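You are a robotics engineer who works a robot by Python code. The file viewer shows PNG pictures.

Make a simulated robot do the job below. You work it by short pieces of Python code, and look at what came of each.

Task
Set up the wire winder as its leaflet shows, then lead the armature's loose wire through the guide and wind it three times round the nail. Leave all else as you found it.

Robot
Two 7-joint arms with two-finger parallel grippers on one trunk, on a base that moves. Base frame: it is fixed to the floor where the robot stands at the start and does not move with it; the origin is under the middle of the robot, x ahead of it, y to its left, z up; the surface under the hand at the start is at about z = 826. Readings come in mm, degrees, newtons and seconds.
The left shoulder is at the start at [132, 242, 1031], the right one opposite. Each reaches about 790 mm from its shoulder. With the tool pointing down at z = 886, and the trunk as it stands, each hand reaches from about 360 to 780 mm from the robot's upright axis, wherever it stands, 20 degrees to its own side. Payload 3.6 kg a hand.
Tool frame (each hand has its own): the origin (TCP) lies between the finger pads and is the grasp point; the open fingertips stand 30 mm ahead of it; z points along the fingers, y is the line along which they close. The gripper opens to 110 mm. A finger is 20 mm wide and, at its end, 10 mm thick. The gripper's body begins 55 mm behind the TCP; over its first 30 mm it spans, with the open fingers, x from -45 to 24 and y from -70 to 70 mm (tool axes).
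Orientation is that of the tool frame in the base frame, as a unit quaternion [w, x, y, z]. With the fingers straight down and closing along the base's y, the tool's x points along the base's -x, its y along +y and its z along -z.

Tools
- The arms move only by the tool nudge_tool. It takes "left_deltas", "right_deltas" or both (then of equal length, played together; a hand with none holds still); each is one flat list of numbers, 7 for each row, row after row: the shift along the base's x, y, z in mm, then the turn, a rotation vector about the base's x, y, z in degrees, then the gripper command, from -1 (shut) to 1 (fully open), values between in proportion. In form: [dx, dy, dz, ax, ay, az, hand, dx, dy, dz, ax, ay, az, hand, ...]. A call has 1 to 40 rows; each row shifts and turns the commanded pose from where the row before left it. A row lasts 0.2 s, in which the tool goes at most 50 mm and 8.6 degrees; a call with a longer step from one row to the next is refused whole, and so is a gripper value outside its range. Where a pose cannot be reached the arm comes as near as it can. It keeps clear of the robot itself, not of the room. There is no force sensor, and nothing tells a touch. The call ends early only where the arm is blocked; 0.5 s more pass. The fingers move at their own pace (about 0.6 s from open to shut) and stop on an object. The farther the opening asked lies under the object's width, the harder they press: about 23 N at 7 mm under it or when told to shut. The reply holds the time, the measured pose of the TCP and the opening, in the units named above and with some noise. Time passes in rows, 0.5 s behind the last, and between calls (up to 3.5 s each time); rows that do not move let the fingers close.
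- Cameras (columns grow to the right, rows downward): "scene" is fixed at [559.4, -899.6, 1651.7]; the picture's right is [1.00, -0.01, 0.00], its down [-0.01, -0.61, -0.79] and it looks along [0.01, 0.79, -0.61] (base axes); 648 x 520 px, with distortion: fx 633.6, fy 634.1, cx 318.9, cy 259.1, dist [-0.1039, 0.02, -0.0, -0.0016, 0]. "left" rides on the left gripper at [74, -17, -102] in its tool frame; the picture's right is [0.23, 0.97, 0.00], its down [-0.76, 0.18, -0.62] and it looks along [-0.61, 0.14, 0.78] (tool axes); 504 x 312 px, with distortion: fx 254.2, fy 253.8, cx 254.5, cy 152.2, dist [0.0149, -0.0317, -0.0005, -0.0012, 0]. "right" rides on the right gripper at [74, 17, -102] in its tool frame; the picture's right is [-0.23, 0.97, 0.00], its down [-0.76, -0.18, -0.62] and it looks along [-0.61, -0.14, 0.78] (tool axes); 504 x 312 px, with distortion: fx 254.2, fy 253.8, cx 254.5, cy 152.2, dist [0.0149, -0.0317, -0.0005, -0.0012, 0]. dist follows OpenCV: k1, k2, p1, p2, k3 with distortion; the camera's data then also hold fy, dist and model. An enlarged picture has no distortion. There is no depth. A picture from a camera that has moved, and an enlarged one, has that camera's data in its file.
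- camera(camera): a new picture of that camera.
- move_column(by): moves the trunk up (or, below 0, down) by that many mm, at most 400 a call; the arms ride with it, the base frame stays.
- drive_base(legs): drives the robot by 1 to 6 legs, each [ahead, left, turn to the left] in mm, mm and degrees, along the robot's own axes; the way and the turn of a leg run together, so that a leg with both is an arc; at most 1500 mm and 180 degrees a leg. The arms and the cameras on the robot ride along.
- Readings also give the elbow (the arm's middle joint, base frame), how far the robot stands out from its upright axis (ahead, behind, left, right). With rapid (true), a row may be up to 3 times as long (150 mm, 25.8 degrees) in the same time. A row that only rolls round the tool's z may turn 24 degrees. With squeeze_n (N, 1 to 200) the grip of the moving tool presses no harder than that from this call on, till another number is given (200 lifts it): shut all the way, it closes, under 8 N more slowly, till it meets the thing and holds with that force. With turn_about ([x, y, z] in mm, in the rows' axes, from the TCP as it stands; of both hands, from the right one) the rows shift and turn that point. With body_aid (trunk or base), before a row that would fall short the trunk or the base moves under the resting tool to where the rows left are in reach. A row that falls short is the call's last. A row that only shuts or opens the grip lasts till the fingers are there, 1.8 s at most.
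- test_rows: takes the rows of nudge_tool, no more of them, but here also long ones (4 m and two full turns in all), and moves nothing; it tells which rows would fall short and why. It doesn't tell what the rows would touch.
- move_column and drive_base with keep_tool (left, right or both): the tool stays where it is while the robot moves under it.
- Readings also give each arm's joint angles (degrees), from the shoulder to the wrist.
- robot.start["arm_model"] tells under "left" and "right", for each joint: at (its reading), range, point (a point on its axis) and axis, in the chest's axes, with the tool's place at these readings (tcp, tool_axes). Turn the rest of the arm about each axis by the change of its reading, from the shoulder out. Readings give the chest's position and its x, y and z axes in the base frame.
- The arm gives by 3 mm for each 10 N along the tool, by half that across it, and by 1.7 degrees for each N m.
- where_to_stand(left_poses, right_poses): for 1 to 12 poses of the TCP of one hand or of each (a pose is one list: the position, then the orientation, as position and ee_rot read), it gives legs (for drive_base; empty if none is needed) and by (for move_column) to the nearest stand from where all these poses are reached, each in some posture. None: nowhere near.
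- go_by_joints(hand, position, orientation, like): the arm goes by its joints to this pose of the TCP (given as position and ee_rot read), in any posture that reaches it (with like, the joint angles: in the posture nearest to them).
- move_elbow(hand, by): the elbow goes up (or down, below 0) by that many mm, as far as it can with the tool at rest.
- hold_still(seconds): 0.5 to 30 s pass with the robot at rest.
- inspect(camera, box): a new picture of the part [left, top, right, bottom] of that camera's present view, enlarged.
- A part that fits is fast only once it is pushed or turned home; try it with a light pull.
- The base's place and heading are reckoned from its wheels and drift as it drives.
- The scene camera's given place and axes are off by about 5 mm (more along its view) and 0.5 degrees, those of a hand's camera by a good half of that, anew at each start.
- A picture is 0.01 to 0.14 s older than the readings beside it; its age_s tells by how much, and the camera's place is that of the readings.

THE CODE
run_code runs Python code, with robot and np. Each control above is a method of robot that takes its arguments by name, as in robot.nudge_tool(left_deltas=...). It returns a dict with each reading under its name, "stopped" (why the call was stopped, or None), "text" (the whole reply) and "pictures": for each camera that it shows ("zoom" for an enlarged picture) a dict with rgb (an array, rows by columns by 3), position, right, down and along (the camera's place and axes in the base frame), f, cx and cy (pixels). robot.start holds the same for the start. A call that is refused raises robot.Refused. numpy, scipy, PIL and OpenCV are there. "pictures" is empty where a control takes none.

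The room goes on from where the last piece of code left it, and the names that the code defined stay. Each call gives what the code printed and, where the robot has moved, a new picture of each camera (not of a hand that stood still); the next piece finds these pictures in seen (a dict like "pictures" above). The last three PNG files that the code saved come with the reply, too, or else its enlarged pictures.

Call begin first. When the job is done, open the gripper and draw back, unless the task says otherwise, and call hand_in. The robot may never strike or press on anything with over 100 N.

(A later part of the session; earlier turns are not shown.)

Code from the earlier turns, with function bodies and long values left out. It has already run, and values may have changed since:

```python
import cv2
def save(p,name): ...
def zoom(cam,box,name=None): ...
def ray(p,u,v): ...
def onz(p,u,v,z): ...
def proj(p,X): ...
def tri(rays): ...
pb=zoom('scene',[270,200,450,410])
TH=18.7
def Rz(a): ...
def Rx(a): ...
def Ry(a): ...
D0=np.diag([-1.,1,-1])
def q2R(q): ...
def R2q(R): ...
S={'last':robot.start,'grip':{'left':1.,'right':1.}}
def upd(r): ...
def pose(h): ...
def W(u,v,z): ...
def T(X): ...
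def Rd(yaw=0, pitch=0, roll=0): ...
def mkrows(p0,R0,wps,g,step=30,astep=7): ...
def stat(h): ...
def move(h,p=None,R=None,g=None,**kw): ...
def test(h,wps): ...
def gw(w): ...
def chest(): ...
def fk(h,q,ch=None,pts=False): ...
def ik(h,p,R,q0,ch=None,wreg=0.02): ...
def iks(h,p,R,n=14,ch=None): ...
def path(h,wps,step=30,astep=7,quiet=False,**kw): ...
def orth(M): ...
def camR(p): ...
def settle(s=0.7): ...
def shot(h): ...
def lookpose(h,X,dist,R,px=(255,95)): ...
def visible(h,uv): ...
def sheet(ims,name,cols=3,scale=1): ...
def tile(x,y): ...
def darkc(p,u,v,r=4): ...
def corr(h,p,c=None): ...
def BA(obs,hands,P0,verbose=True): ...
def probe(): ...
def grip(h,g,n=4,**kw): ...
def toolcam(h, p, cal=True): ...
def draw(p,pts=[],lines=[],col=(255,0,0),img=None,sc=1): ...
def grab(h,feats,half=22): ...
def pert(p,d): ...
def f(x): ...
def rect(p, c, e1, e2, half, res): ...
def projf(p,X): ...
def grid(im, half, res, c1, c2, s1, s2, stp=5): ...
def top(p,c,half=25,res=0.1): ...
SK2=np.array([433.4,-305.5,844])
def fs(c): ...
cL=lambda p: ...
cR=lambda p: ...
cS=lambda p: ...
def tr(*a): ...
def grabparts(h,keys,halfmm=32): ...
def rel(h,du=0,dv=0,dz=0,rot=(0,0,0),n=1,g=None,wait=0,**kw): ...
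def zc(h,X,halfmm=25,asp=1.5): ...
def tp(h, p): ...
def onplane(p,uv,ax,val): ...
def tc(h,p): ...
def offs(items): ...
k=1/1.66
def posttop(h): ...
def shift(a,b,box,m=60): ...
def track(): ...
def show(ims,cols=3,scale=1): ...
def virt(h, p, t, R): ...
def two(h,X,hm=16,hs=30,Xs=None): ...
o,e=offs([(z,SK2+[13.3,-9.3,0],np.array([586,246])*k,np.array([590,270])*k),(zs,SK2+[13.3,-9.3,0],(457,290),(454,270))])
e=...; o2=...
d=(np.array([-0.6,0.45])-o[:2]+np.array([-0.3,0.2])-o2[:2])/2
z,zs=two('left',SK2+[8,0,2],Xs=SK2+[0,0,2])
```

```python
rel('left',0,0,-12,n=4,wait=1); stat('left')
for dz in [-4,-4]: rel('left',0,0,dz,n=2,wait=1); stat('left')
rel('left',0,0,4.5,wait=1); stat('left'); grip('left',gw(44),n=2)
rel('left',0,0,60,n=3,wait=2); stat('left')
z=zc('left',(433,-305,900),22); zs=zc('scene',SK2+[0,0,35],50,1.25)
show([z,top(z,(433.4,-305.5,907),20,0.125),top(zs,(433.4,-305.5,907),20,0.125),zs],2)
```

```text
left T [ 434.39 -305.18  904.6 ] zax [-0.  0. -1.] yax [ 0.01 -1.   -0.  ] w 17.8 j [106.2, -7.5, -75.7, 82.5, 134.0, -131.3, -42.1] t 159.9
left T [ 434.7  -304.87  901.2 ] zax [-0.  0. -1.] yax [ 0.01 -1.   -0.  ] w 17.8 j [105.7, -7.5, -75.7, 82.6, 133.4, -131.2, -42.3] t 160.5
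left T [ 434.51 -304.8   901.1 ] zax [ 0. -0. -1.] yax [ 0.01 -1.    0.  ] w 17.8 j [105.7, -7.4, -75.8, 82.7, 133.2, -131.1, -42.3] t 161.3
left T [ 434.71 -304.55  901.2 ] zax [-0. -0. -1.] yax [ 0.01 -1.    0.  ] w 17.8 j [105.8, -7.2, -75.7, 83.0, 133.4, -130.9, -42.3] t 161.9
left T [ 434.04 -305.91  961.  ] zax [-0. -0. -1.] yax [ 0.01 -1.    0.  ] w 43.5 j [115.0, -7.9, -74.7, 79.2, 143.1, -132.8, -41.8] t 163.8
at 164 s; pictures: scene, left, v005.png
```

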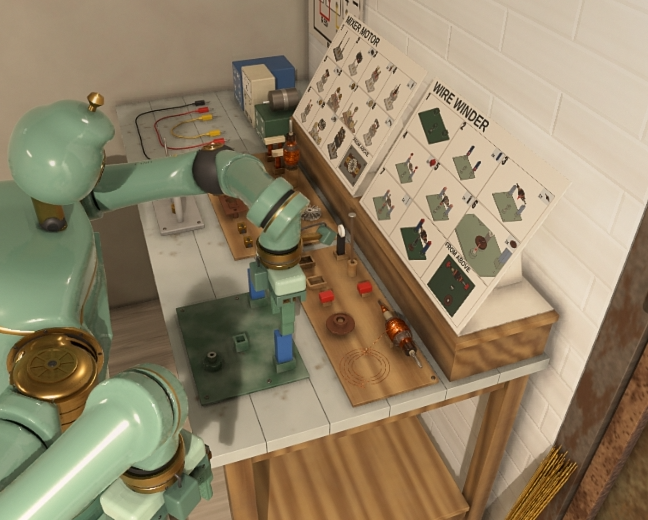

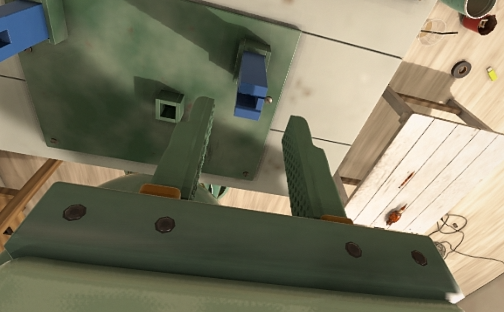

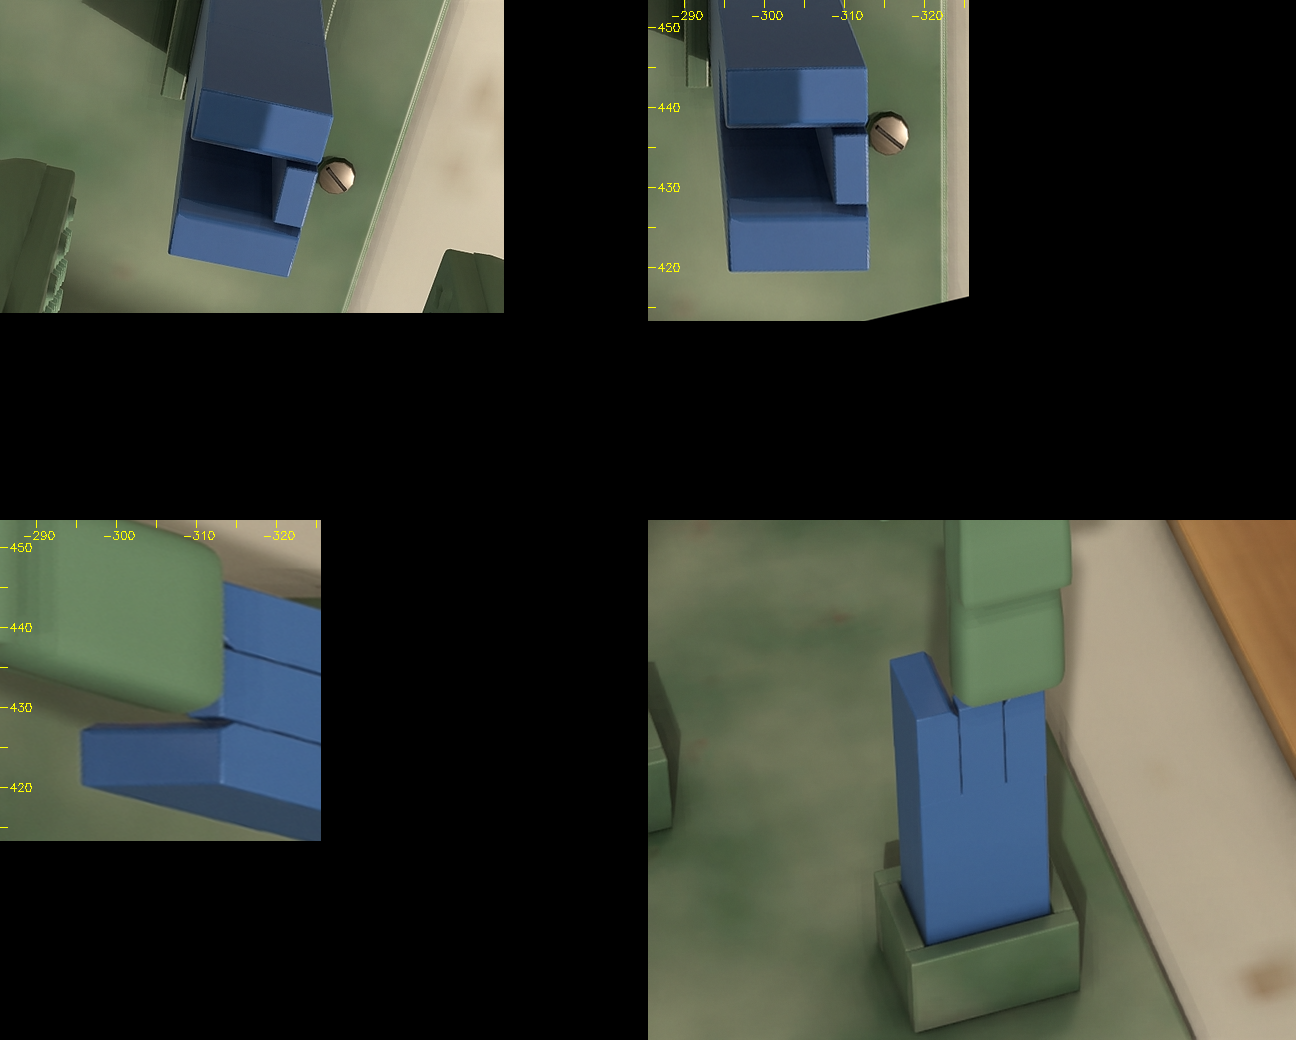

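```python
path('left',[(W(440,-250,1010),Rd(-150)),(W(460,-100,1020),Rd(-60)),(W(470,-20,1020),Rd(0))]); print(S['last']['left_elbow'])
path('right',[(W(350,-500,1020),Rd(-30),1),(W(570,-335,960),Rd(0))]); settle(0.7)
A1=dict(full=cR(shot('right')),co=zc('right',(575,-350,830),48),am=zc('right',(640,-320,850),40),a1=zc('right',(643,-250,850),30),a2=zc('right',(643,-385,850),30))
show([A1['co'],A1['am'],A1['a1'],A1['a2']],2,1.5)
```

```text
left T [ 470.09  -18.81 1020.7 ] zax [-0. -0. -1.] yax [ 0.  1. -0.] w 43.5 j [150.4, 38.3, -112.1, 103.4, 157.1, -107.8, 93.1] t 169.6
[214.3, 299.3, 1199.9]
MISS [-34.34 -27.79   9.1 ] | ['right hand out of reach, approached as far as the arm can: row 16 (row 16: joint 2 at its end (1 is at the shoulder); short by 18.0 mm and 2.0 degrees)', "right joints allow a turn about the tool's z of: [330.0, -10.0]", 'trunk travel left (down, up): [-150.0, 613.0]']
right T [ 535.66 -362.79  969.1 ] zax [-0.  0. -1.] yax [0.09 1.   0.  ] w 109.5 j [-51.7, 146.7, 86.0, 90.4, -113.6, 119.0, -158.1] t 173.6
at 174 s; pictures: scene, right, left, v006.png
```

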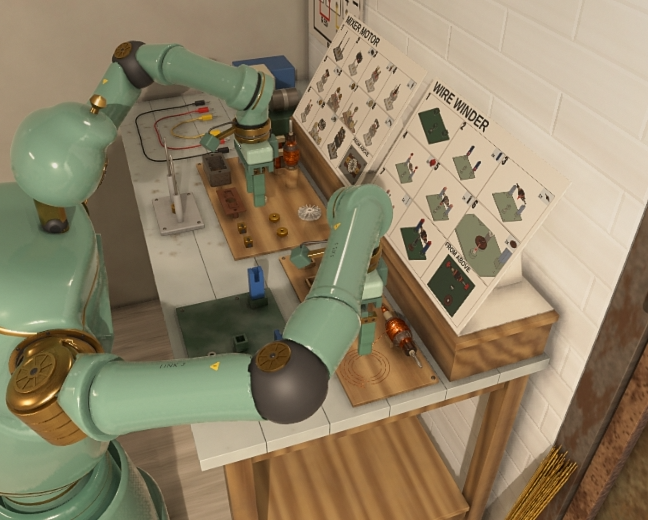

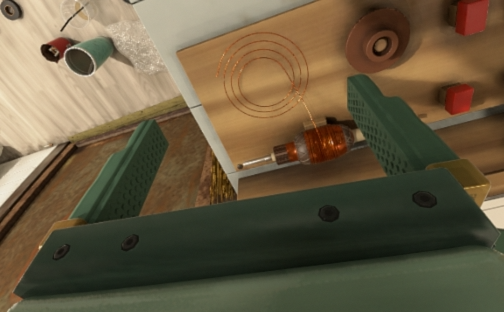

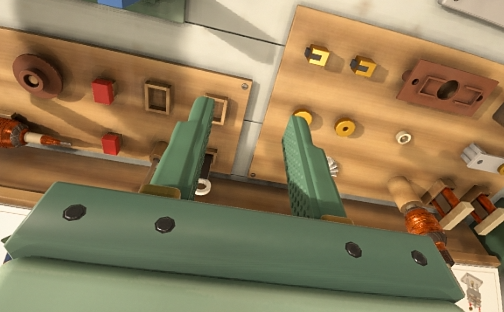

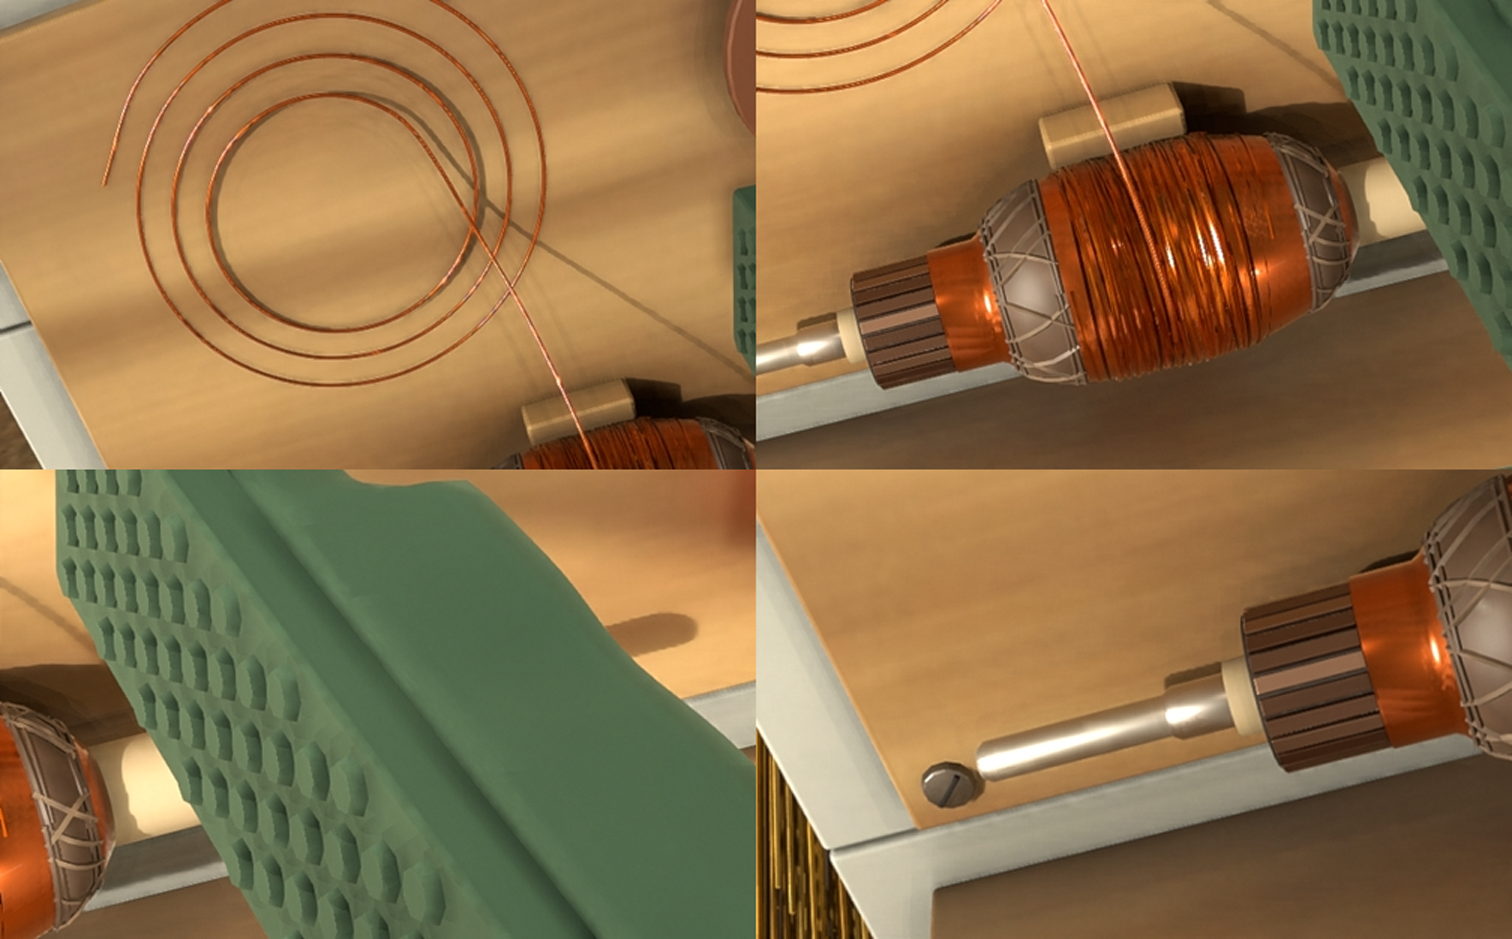

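```python
move('right',W(420,-480,1090),Rd(-30))
q,e=ik('right',W(450,-430,1090),Rd(-30),np.array([140,35,-95,100,-100,125,-120.])); print(q,e)
try:
    r=upd(robot.go_by_joints(hand='right',position=list(map(float,W(450,-430,1090))),orientation=R2q(Rd(-30)),like=list(map(float,q)))); print(r['text']); stat('right')
except robot.Refused as ex: print('refused',ex)
```

```text
MISS [-2.17 -0.74  1.7 ] | ["right joints allow a turn about the tool's z of: [330.0, -20.0]", 'trunk travel left (down, up): [-150.0, 613.0]']
right T [ 417.83 -480.74 1091.7 ] zax [ 0.01  0.01 -1.  ] yax [0.5  0.86 0.01] w 109.5 j [-25.6, 124.8, 79.9, 105.3, -110.9, 140.4, -150.6] t 176.2
[ 149.74   45.14  -98.38   98.89 -107.78  134.81 -144.3 ] 0.00799527729538764
clock: 181.5
left_position: [451.1, 132.1, 1019.7]
left_ee_rot: [-0.001, -0.161, 0.987, 0.0]
left_grip_width: 43.5
left_joint angles: [150.2, 38.2, -111.7, 103.4, 157.4, -108.4, 93.4]
left_elbow: [212.9, 299.9, 1199.5]
right_position: [563.6, -262.9, 1089.9]
right_ee_rot: [0.0, 0.096, 0.995, 0.0]
right_grip_width: 109.5
right_joint angles: [149.4, 45.5, -98.3, 99.3, -107.8, 134.6, -144.4]
right_elbow: [468.1, -520.2, 1185.6]
trunk travel left (down, up): [-150.0, 613.0]
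robot x, y, heading: [32.3, -196.7, 18.4]
stands out: [560.0, 302.0, 486.0, 514.0]
chest position: [136.0, -161.1, 1037.2]
chest axes: [[0.9016, 0.2991, -0.3125], [-0.3149, 0.9491, 0.0002], [0.2967, 0.0983, 0.9499]]
right T [ 449.56 -429.72 1089.9 ] zax [ 0.  0. -1.] yax [0.5  0.87 0.  ] w 109.5 j [149.4, 45.5, -98.3, 99.3, -107.8, 134.6, -144.4] t 181.5
at 182 s; pictures: scene, right
```

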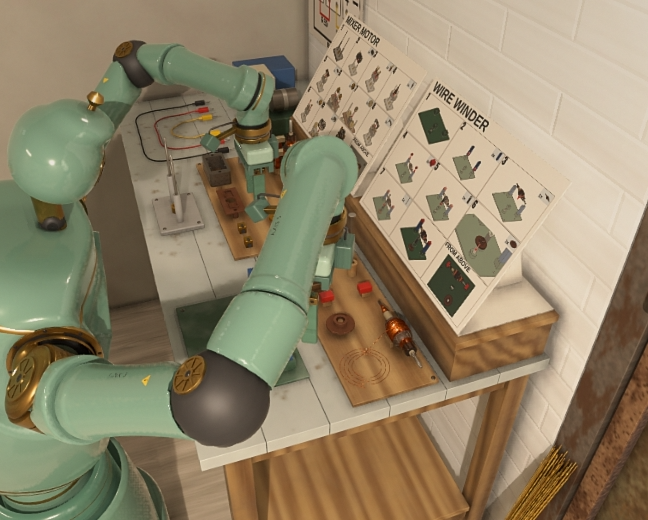

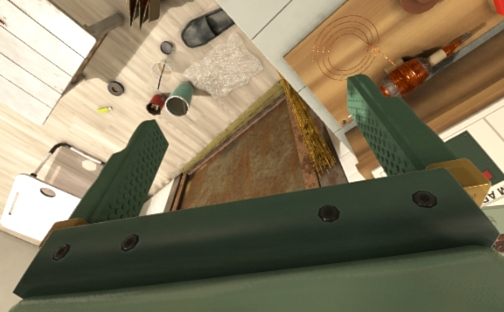

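```python
def onT(p,uv,ax,val):
    o,d=ray(p,*uv); o=T(o); d=T(d); return o+d*(val-o[ax])/d[ax]
b=onT(cS(pb),(548,447),2,820); print('ledge foot',b,'top',onT(cS(pb),(561,365),1,b[1]))
print('ledge foot (hand)',onT(A1['a2'],((934-756)/1.5,(888-470)/1.5),2,820))
move('right',W(590,-300,970),Rd(0)); settle(0.7)
A2=dict(full=cR(shot('right')),am=zc('right',(640,-320,850),40),a1=zc('right',(643,-250,850),30),a2=zc('right',(643,-385,850),30))
move('right',W(600,-300,985),Rd(-90)); settle(0.7)
A3=dict(full=cR(shot('right')),am=zc('right',(640,-320,850),40),a1=zc('right',(643,-250,850),30),a2=zc('right',(643,-385,850),30))
show([A2['a1'],A2['am'],A2['a2'],A3['a1'],A3['am'],A3['a2']])
```

```text
ledge foot [ 691.75 -428.38  820.  ] top [ 689.09 -428.38  901.54]
ledge foot (hand) [ 691.16 -432.11  820.  ]
right T [ 590.91 -299.67  970.4 ] zax [-0.01 -0.   -1.  ] yax [ 0.  1. -0.] w 109.5 j [128.6, 16.4, -100.7, 67.5, -107.9, 114.6, -168.3] t 183.6
right T [ 600.27 -299.78  985.4 ] zax [-0. -0. -1.] yax [ 1. -0. -0.] w 109.5 j [125.9, 14.9, -94.3, 62.9, -116.7, 121.6, -83.7] t 187.2
at 188 s; pictures: scene, right, v007.png
```

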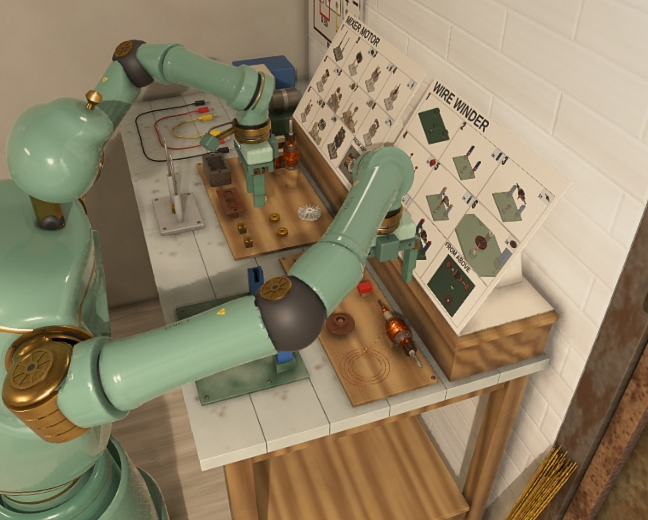

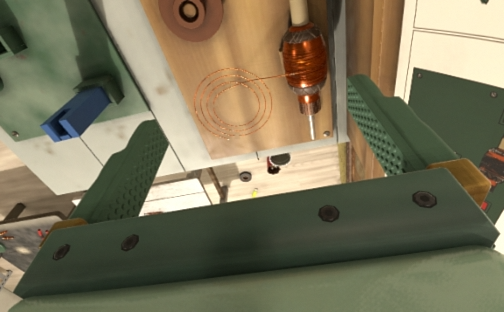

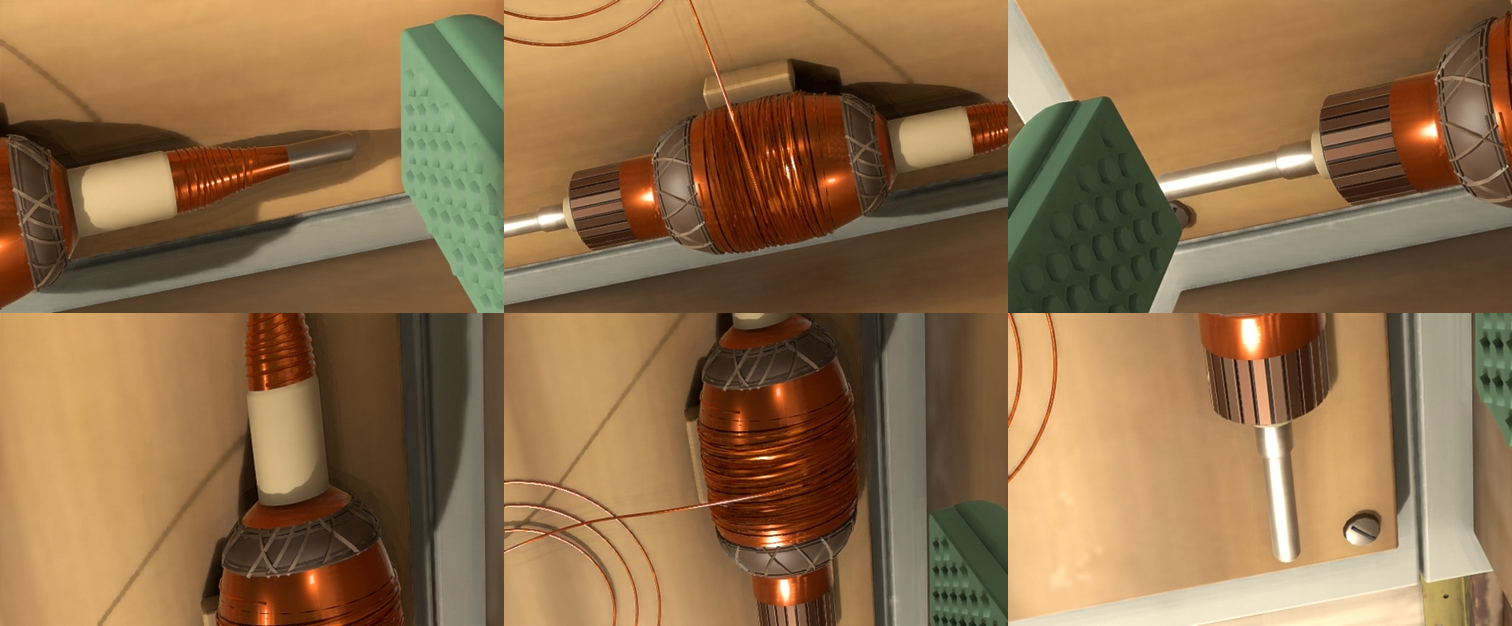

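```python
print('comm end',tr((A1['a2'],((978-756)/1.5,(761-470)/1.5)),(A3['a2'],(1287-1008,558-313)),(cS(pb),(474,410))))
print('tip',tr((A2['a1'],(356,147)),(cS(pb),(369,244))))
print('cradle',tr((A1['am'],((1041-756)/1.5,118/1.5)),(A2['am'],(705-504,76))))
print('tray screw',tr((A1['a2'],((951-756)/1.5,(788-470)/1.5)),(A3['a2'],(1362-1008,529-313)),(cS(pb),(504,439))))
ims=[]
for z_ in [847,850]:
    for p in (A2['a1'],A3['a1']): ims.append(top(p,(641,-250,z_),30,0.125))
    for p in (A1['a2'],A3['a2']): ims.append(top(p,(641,-385,z_),30,0.125))
show(ims,4)
zl=cS(zoom('scene',[412,235,505,330])); zr=cR(zoom('right',[330,0,504,160])); show([zl,zr],2)
```

```text
comm end (array([ 644.06, -405.95,  851.08]), array([0.99, 1.44, 1.25]))
tip (array([ 640.9 , -232.41,  857.66]), array([0.18, 0.18]))
cradle (array([ 622.09, -330.25,  833.64]), array([0.17, 0.17]))
tray screw (array([ 663.53, -418.56,  829.46]), array([1.07, 0.97, 1.81]))
at 188 s; pictures: v008.png, v009.png
```

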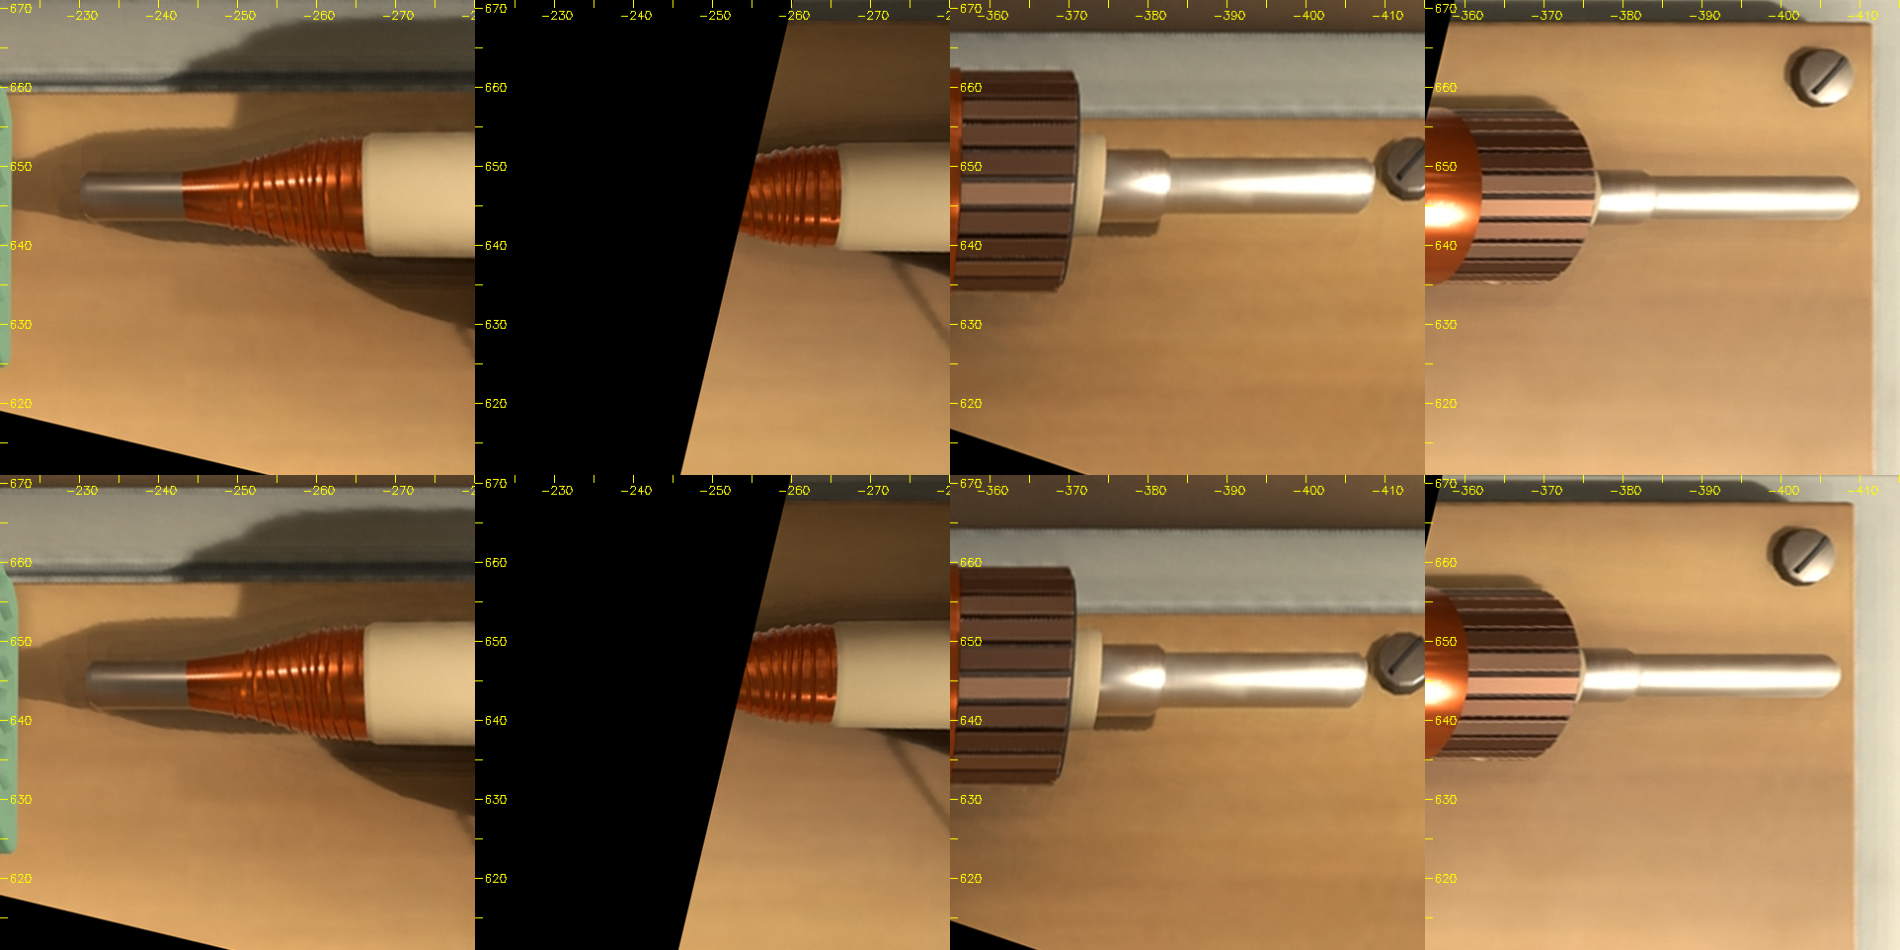

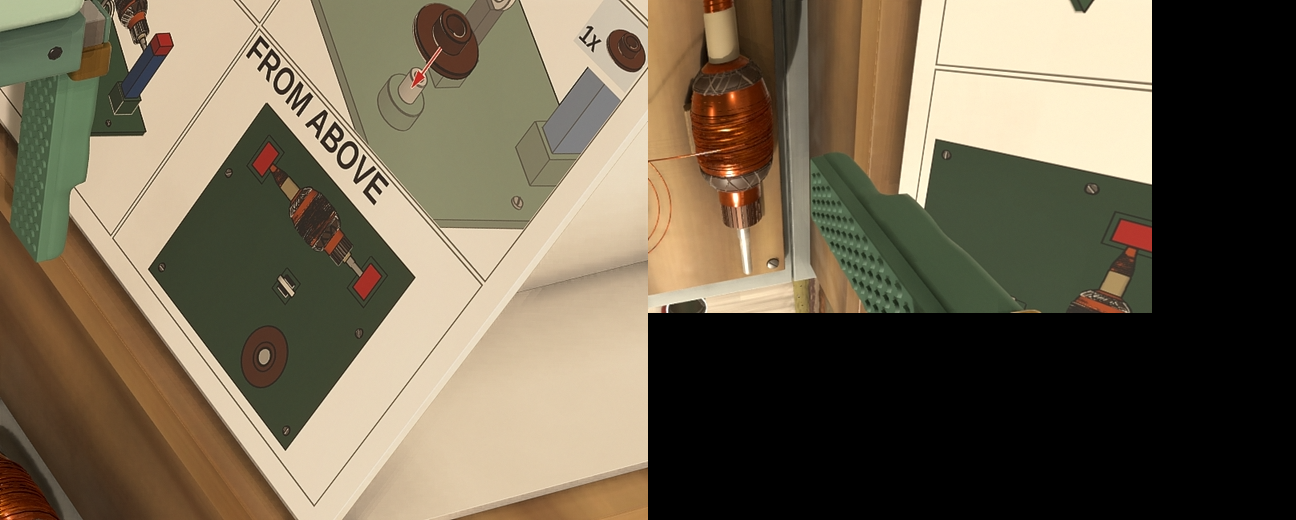

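```python
print(tr((zl,(149,269)),(zr,(288,139))),tr((zl,(229,173)),(zr,(443,188))))
show([top(A2['am'],(640,-320,850),45,0.15),top(A3['am'],(640,-320,850),45,0.15),top(A1['co'],(570,-350,827),55,0.2)])
Rg=Rz(TH)@Ry(-15)@Rz(-90)@D0; print(T(Rg[:,2]),T(Rg[:,1]))
test('right',[(W(625,-305,930),Rg),(W(640,-305,870),Rg),(W(620,-305,980),Rg),(W(428,-205,960),Rg),(W(428,-205,910),Rg)])
```

```text
(array([ 697.53, -302.41,  934.53]), array([1.19, 1.19])) (array([ 718.52, -306.48,  971.38]), array([0.91, 0.91]))
[ 0.26  0.   -0.97] [0.97 0.   0.26]
every row is in reach
at 188 s; pictures: scene, v010.png
```

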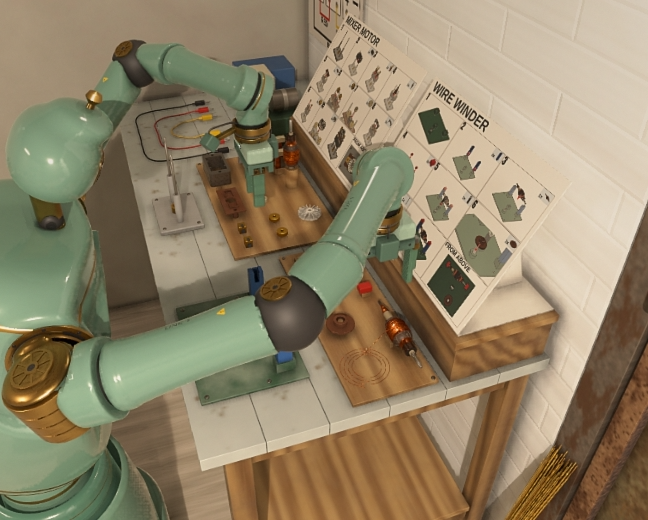

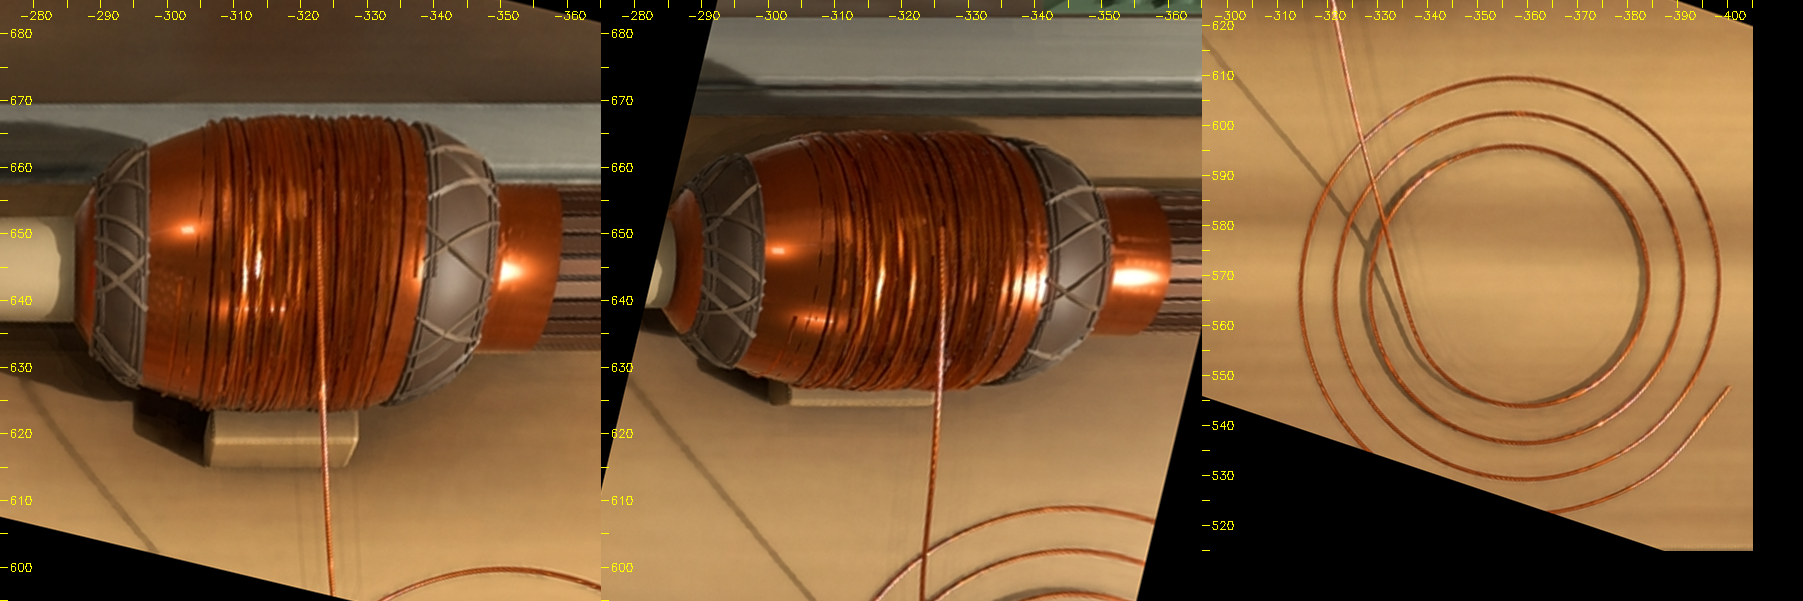

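```python
q=tc('right',shot('right'))
print([onplane(q,uv,2,-55) for uv in [(55,232),(445,170)]])
Rg=Rz(TH)@Ry(-16)@Rz(-90)@D0; zg=T(Rg[:,2]); AX=np.array([645.3,-311,849.5]); G=AX-24*zg; print(G)
path('right',[(W(*(G-100*zg)),Rg,gw(54)),(W(*(G-35*zg)),Rg)]); settle(0.7)
z=zc('right',AX,45); t,R=tp('right',z); print(T(t)-(G-35*zg))
show([z,top(z,(640,-315,849.5),45,0.15)],2)
```

```text
[array([ 22.45, -52.37, -55.  ]), array([ 22.68,  53.55, -55.  ])]
[ 638.68 -311.    872.57]
right T [ 629.02 -312.47  905.1 ] zax [ 0.28 -0.   -0.96] yax [ 0.96 -0.    0.28] w 53.5 j [115.5, 22.5, -91.6, 78.6, -128.0, 100.6, -64.6] t 189.5
[-0.28 -1.52 -1.02]
at 190 s; pictures: scene, right, v011.png
```

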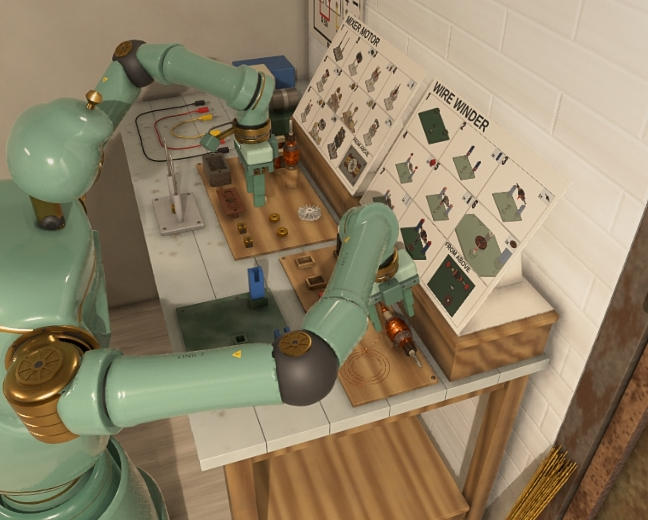

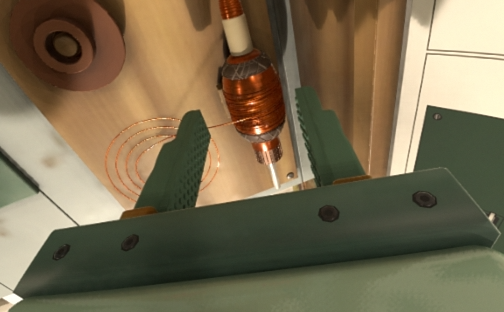

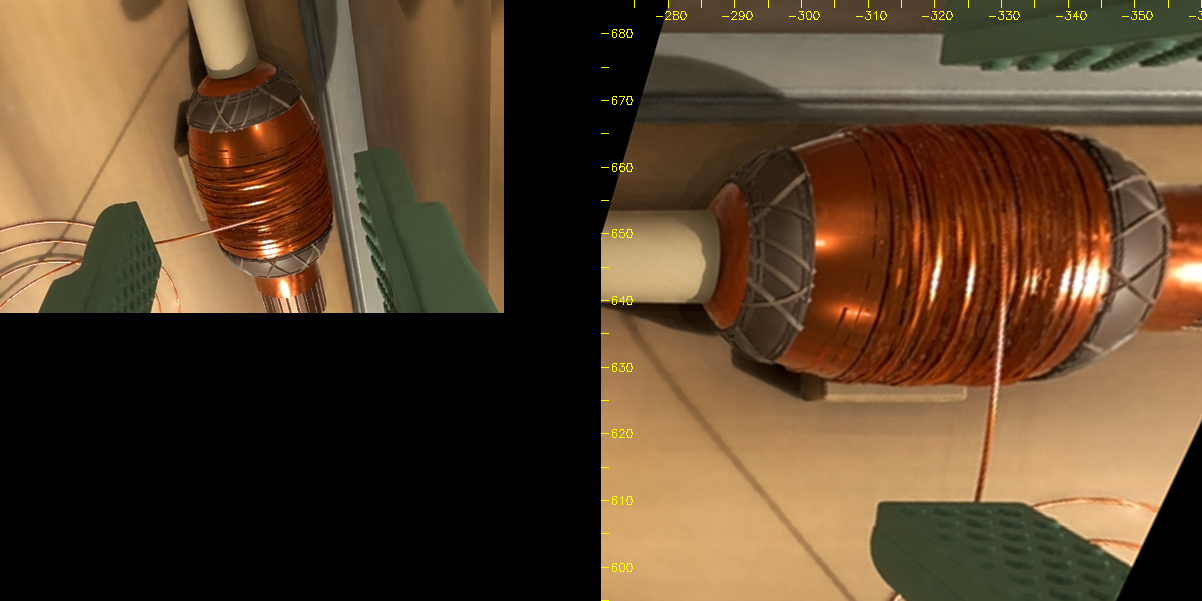

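```python
rel('right',1.3,4.2,1.0); d=35*zg; rel('right',*d,n=5,wait=2); stat('right')
z0=zc('right',AX+[0,0,5],40)
print(grip('right',-1,n=3)); stat('right')
z=zc('right',AX+[0,0,5],40); zs=zc('scene',AX+[0,-20,10],80,1.25); show([z0,z,zs],3)
```

```text
right T [ 640.53 -307.49  872.7 ] zax [ 0.28 -0.   -0.96] yax [ 0.96 -0.    0.28] w 53.5 j [111.9, 20.9, -92.2, 75.7, -129.0, 96.9, -63.8] t 192.2
42.5
right T [ 638.13 -307.1   872.  ] zax [ 0.27 -0.   -0.96] yax [ 0.96 -0.    0.27] w 42.5 j [112.0, 20.8, -92.4, 75.6, -128.8, 97.3, -64.1] t 197.8
at 199 s; pictures: scene, right, v012.png
```

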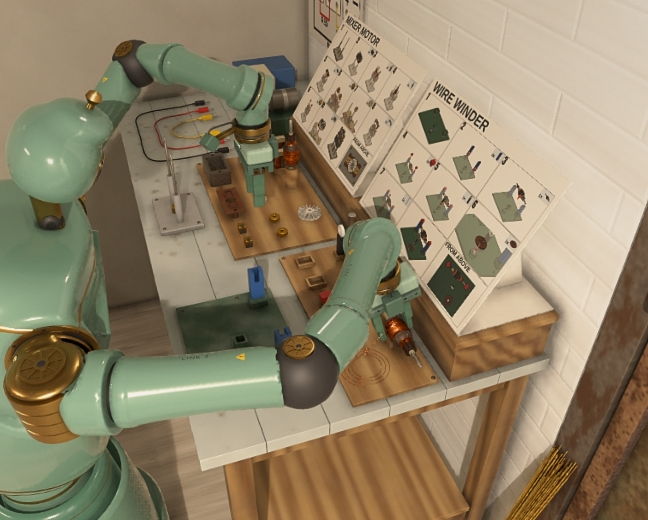

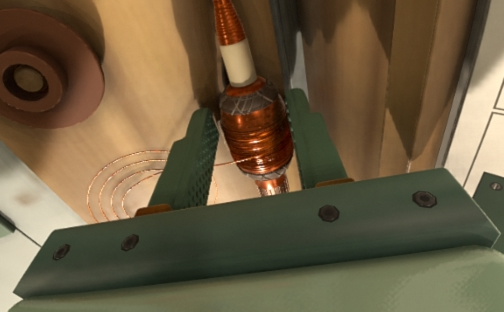

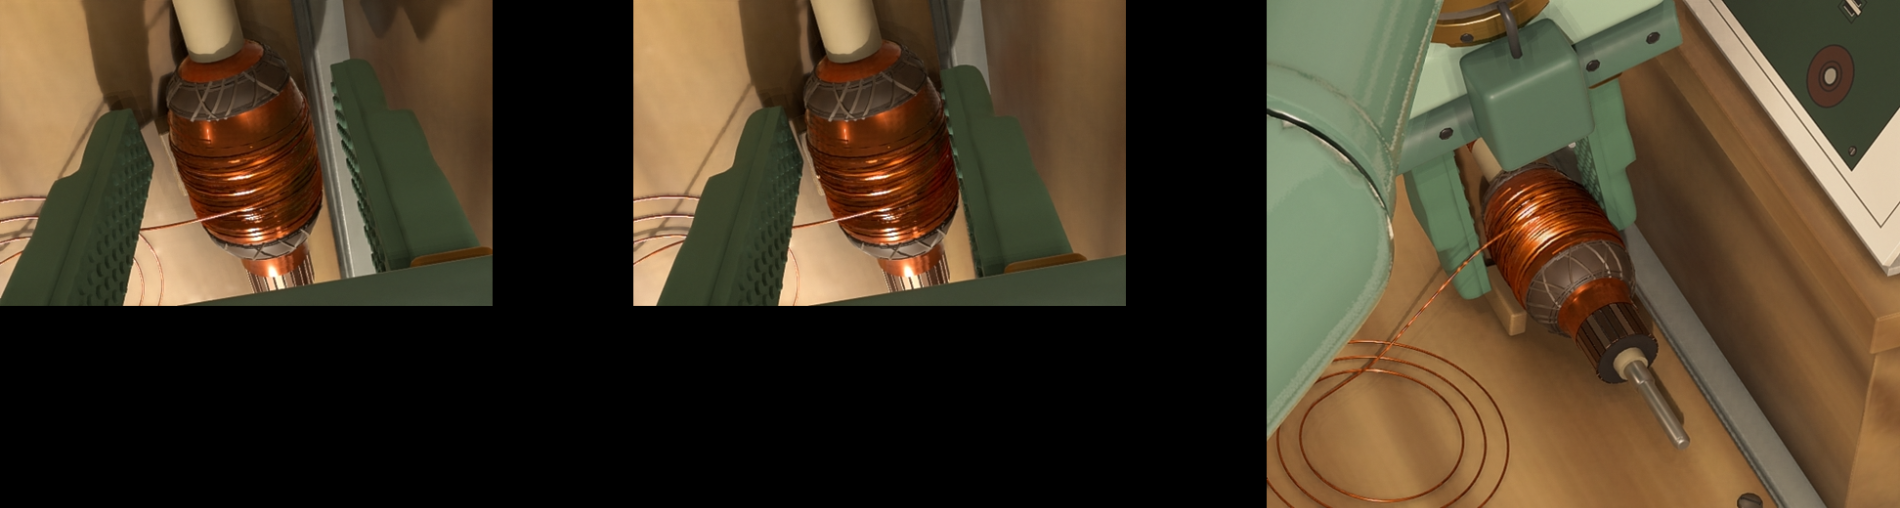

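```python
grip('right',gw(52),n=2)
Rg=Rz(TH)@Ry(-8)@Rz(-90)@D0; zg=T(Rg[:,2]); AX=np.array([645.8,-307.8,849.5]); G=AX-23.5*zg; print(G)
path('right',[(W(*(G-6*zg)),Rg),(W(*G),Rg)],step=4,astep=3); settle(0.5); stat('right')
print(grip('right',-1,n=3)); stat('right')
z=zc('right',AX+[0,0,5],40); zs=zc('scene',AX+[0,-20,10],80,1.25); show([z,zs],3)
```

```text
[ 642.53 -307.8   872.77]
right T [ 642.97 -306.52  872.7 ] zax [ 0.14 -0.01 -0.99] yax [0.99 0.   0.14] w 52.4 j [113.0, 16.3, -93.6, 64.4, -122.8, 102.5, -73.9] t 202.8
right T [ 642.9 -306.4  872.8] zax [ 0.14 -0.01 -0.99] yax [0.99 0.   0.14] w 52.4 j [113.0, 16.3, -93.6, 64.5, -122.8, 102.5, -73.9] t 203.3
37.4
right T [ 643.22 -307.35  871.8 ] zax [ 0.14 -0.   -0.99] yax [0.99 0.   0.14] w 37.4 j [113.0, 16.5, -93.4, 64.8, -122.9, 102.1, -73.8] t 204.3
at 204 s; pictures: scene, right, v013.png
```

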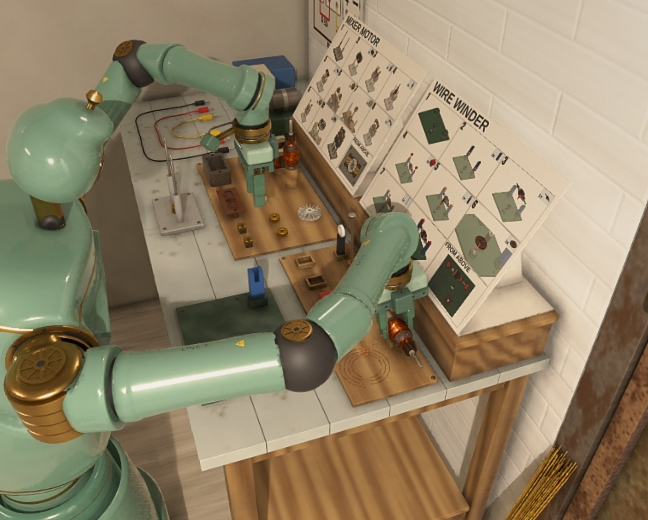

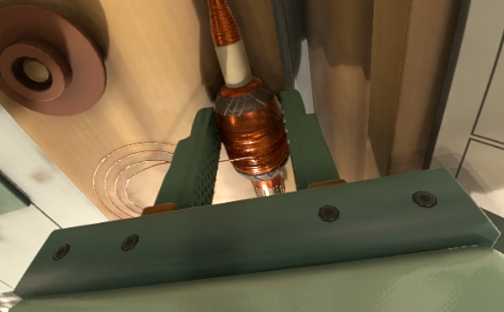

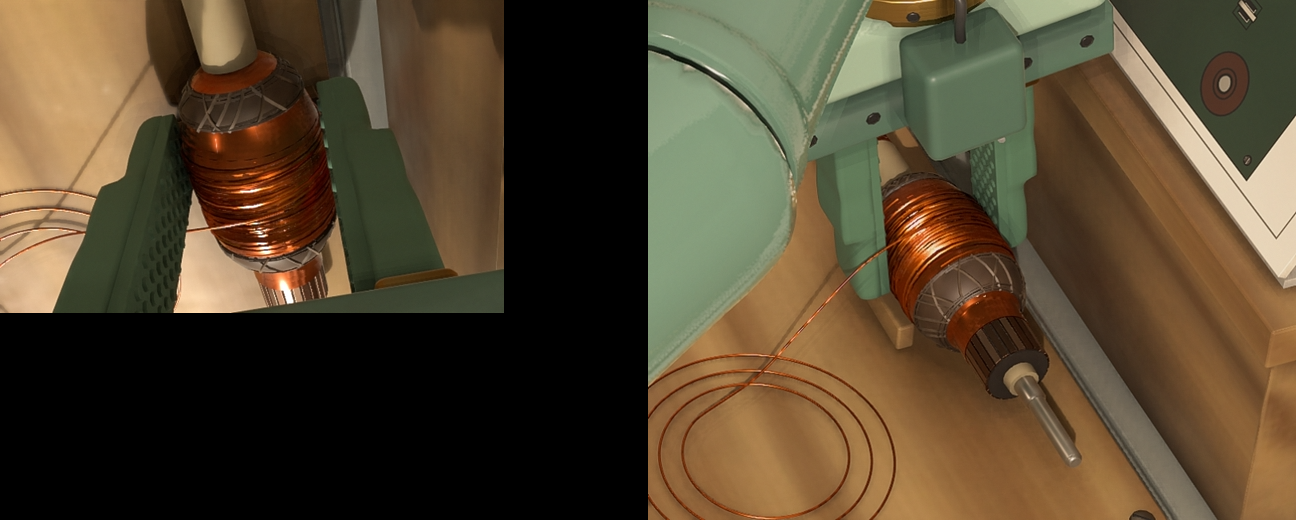

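```python
rel('right',-2,0,20,n=5,wait=1); stat('right'); s1=zc('scene',(610,-335,860),95,1.25); h1=shot('right')
rel('right',-25,0,50,n=5,wait=1); stat('right'); s2=zc('scene',(610,-335,870),95,1.25); h2=shot('right')
show([s1,s2,h1,h2],2)
```

```text
right T [ 640.12 -307.14  892.6 ] zax [ 0.14 -0.   -0.99] yax [0.99 0.   0.14] w 37.4 j [115.2, 16.5, -93.6, 65.0, -121.9, 104.2, -74.7] t 205.8
right T [ 615.23 -307.69  943.1 ] zax [ 0.14 -0.   -0.99] yax [0.99 0.   0.14] w 37.4 j [121.1, 19.3, -93.3, 71.8, -120.3, 109.5, -73.4] t 207.2
at 207 s; pictures: scene, right, v014.png
```

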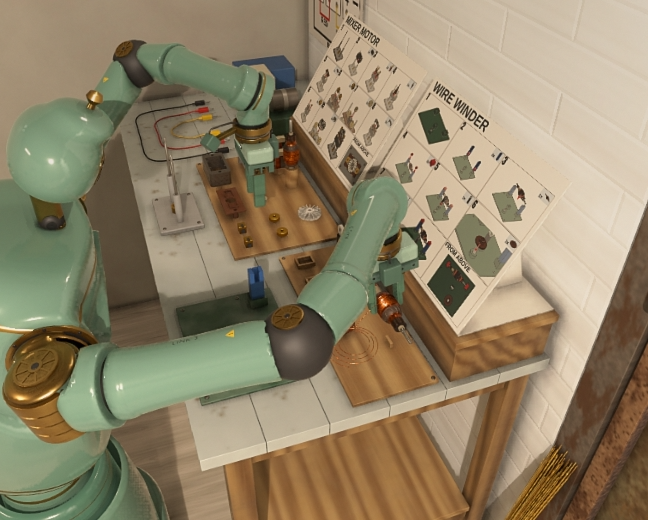

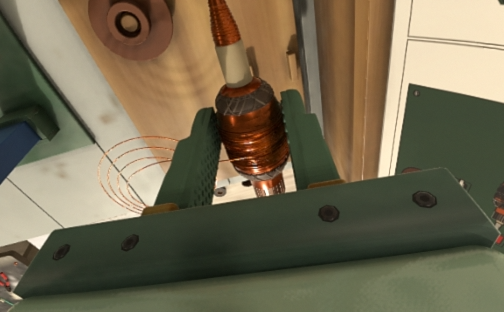

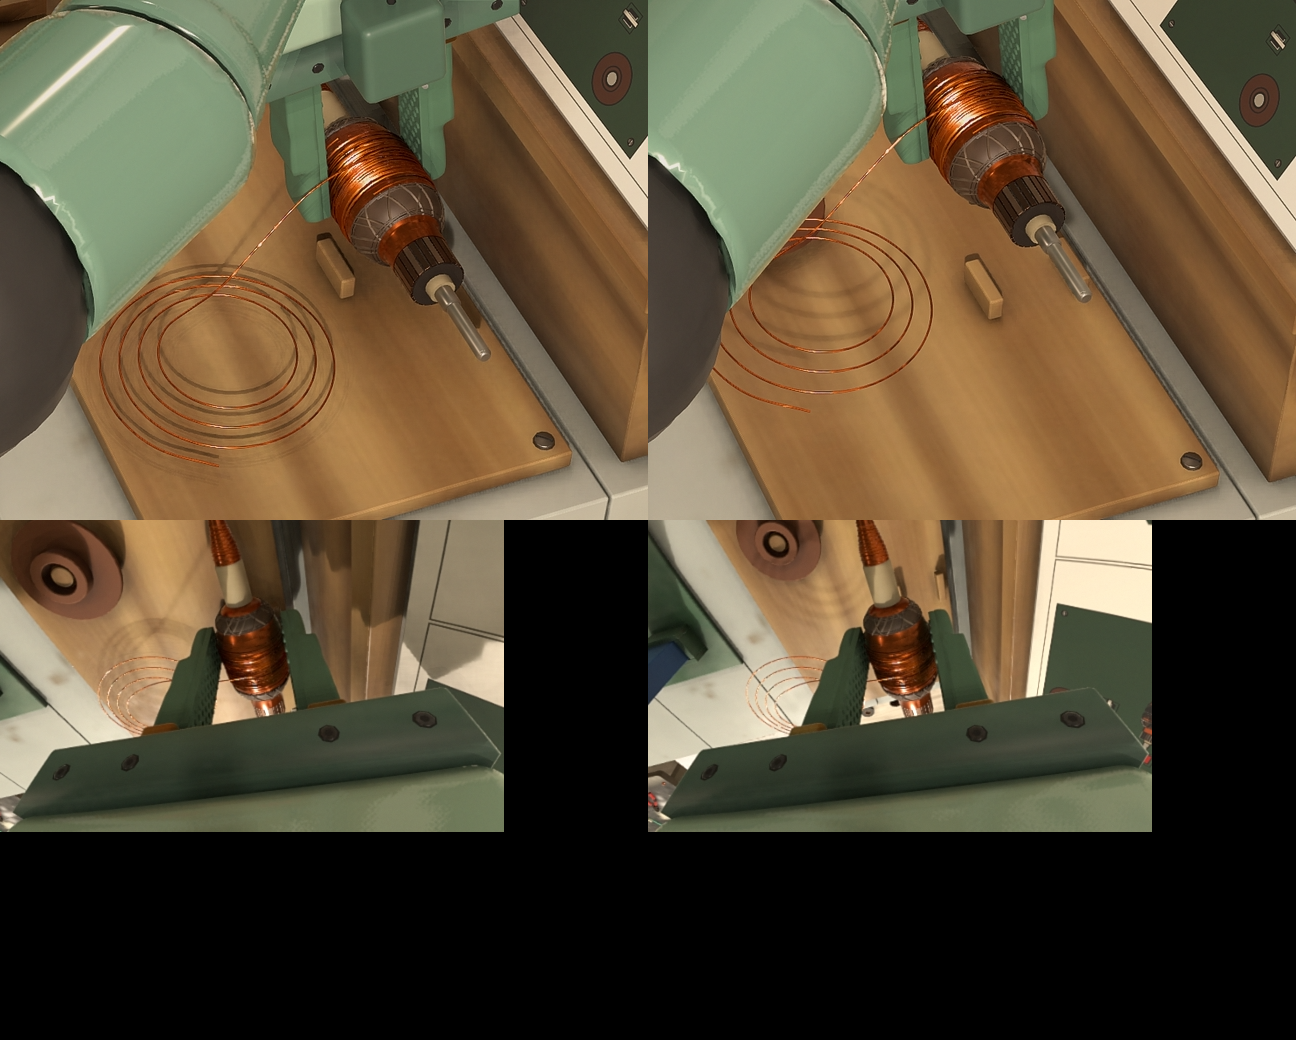

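```python
path('left',[(W(380,-10,1010),Rd(0),1)])
path('right',[(W(590,-307.5,980),Rg),(W(430.1,-207.4,980),Rg),(W(430.1,-207.4,948),Rg)],step=20); settle(0.5); stat('right')
Rl=Rd(-55,25); pl=lookpose('left',W(425,-170,905),235,Rl); print(T(pl)); test('left',[(pl,Rl)])
```

```text
MISS [ 0.42  1.69 -1.2 ] | ["left joints allow a turn about the tool's z of: [290.0, -80.0]", 'trunk travel left (down, up): [-150.0, 613.0]']
left T [ 380.42   -8.31 1008.8 ] zax [-0. -0. -1.] yax [ 0.  1. -0.] w 109.8 j [154.7, 47.6, -108.6, 124.0, 158.5, -106.7, 104.7] t 208.6
MISS [0.61 2.7  3.5 ] | ["right joints allow a turn about the tool's z of: [230.0, -140.0]", 'trunk travel left (down, up): [-150.0, 613.0]']
right T [ 430.71 -204.7   951.5 ] zax [ 0.14 -0.   -0.99] yax [0.99 0.   0.14] w 37.4 j [122.1, 14.7, -83.1, 107.7, -122.4, 118.6, -36.9] t 212.2
right T [ 431.59 -204.57  949.9 ] zax [ 0.14 -0.   -0.99] yax [0.99 0.   0.14] w 37.4 j [122.0, 14.8, -83.2, 107.7, -122.4, 118.5, -36.8] t 212.8
[ 378.86 -117.13  993.08]
every row is in reach
at 213 s; pictures: scene, right, left
```

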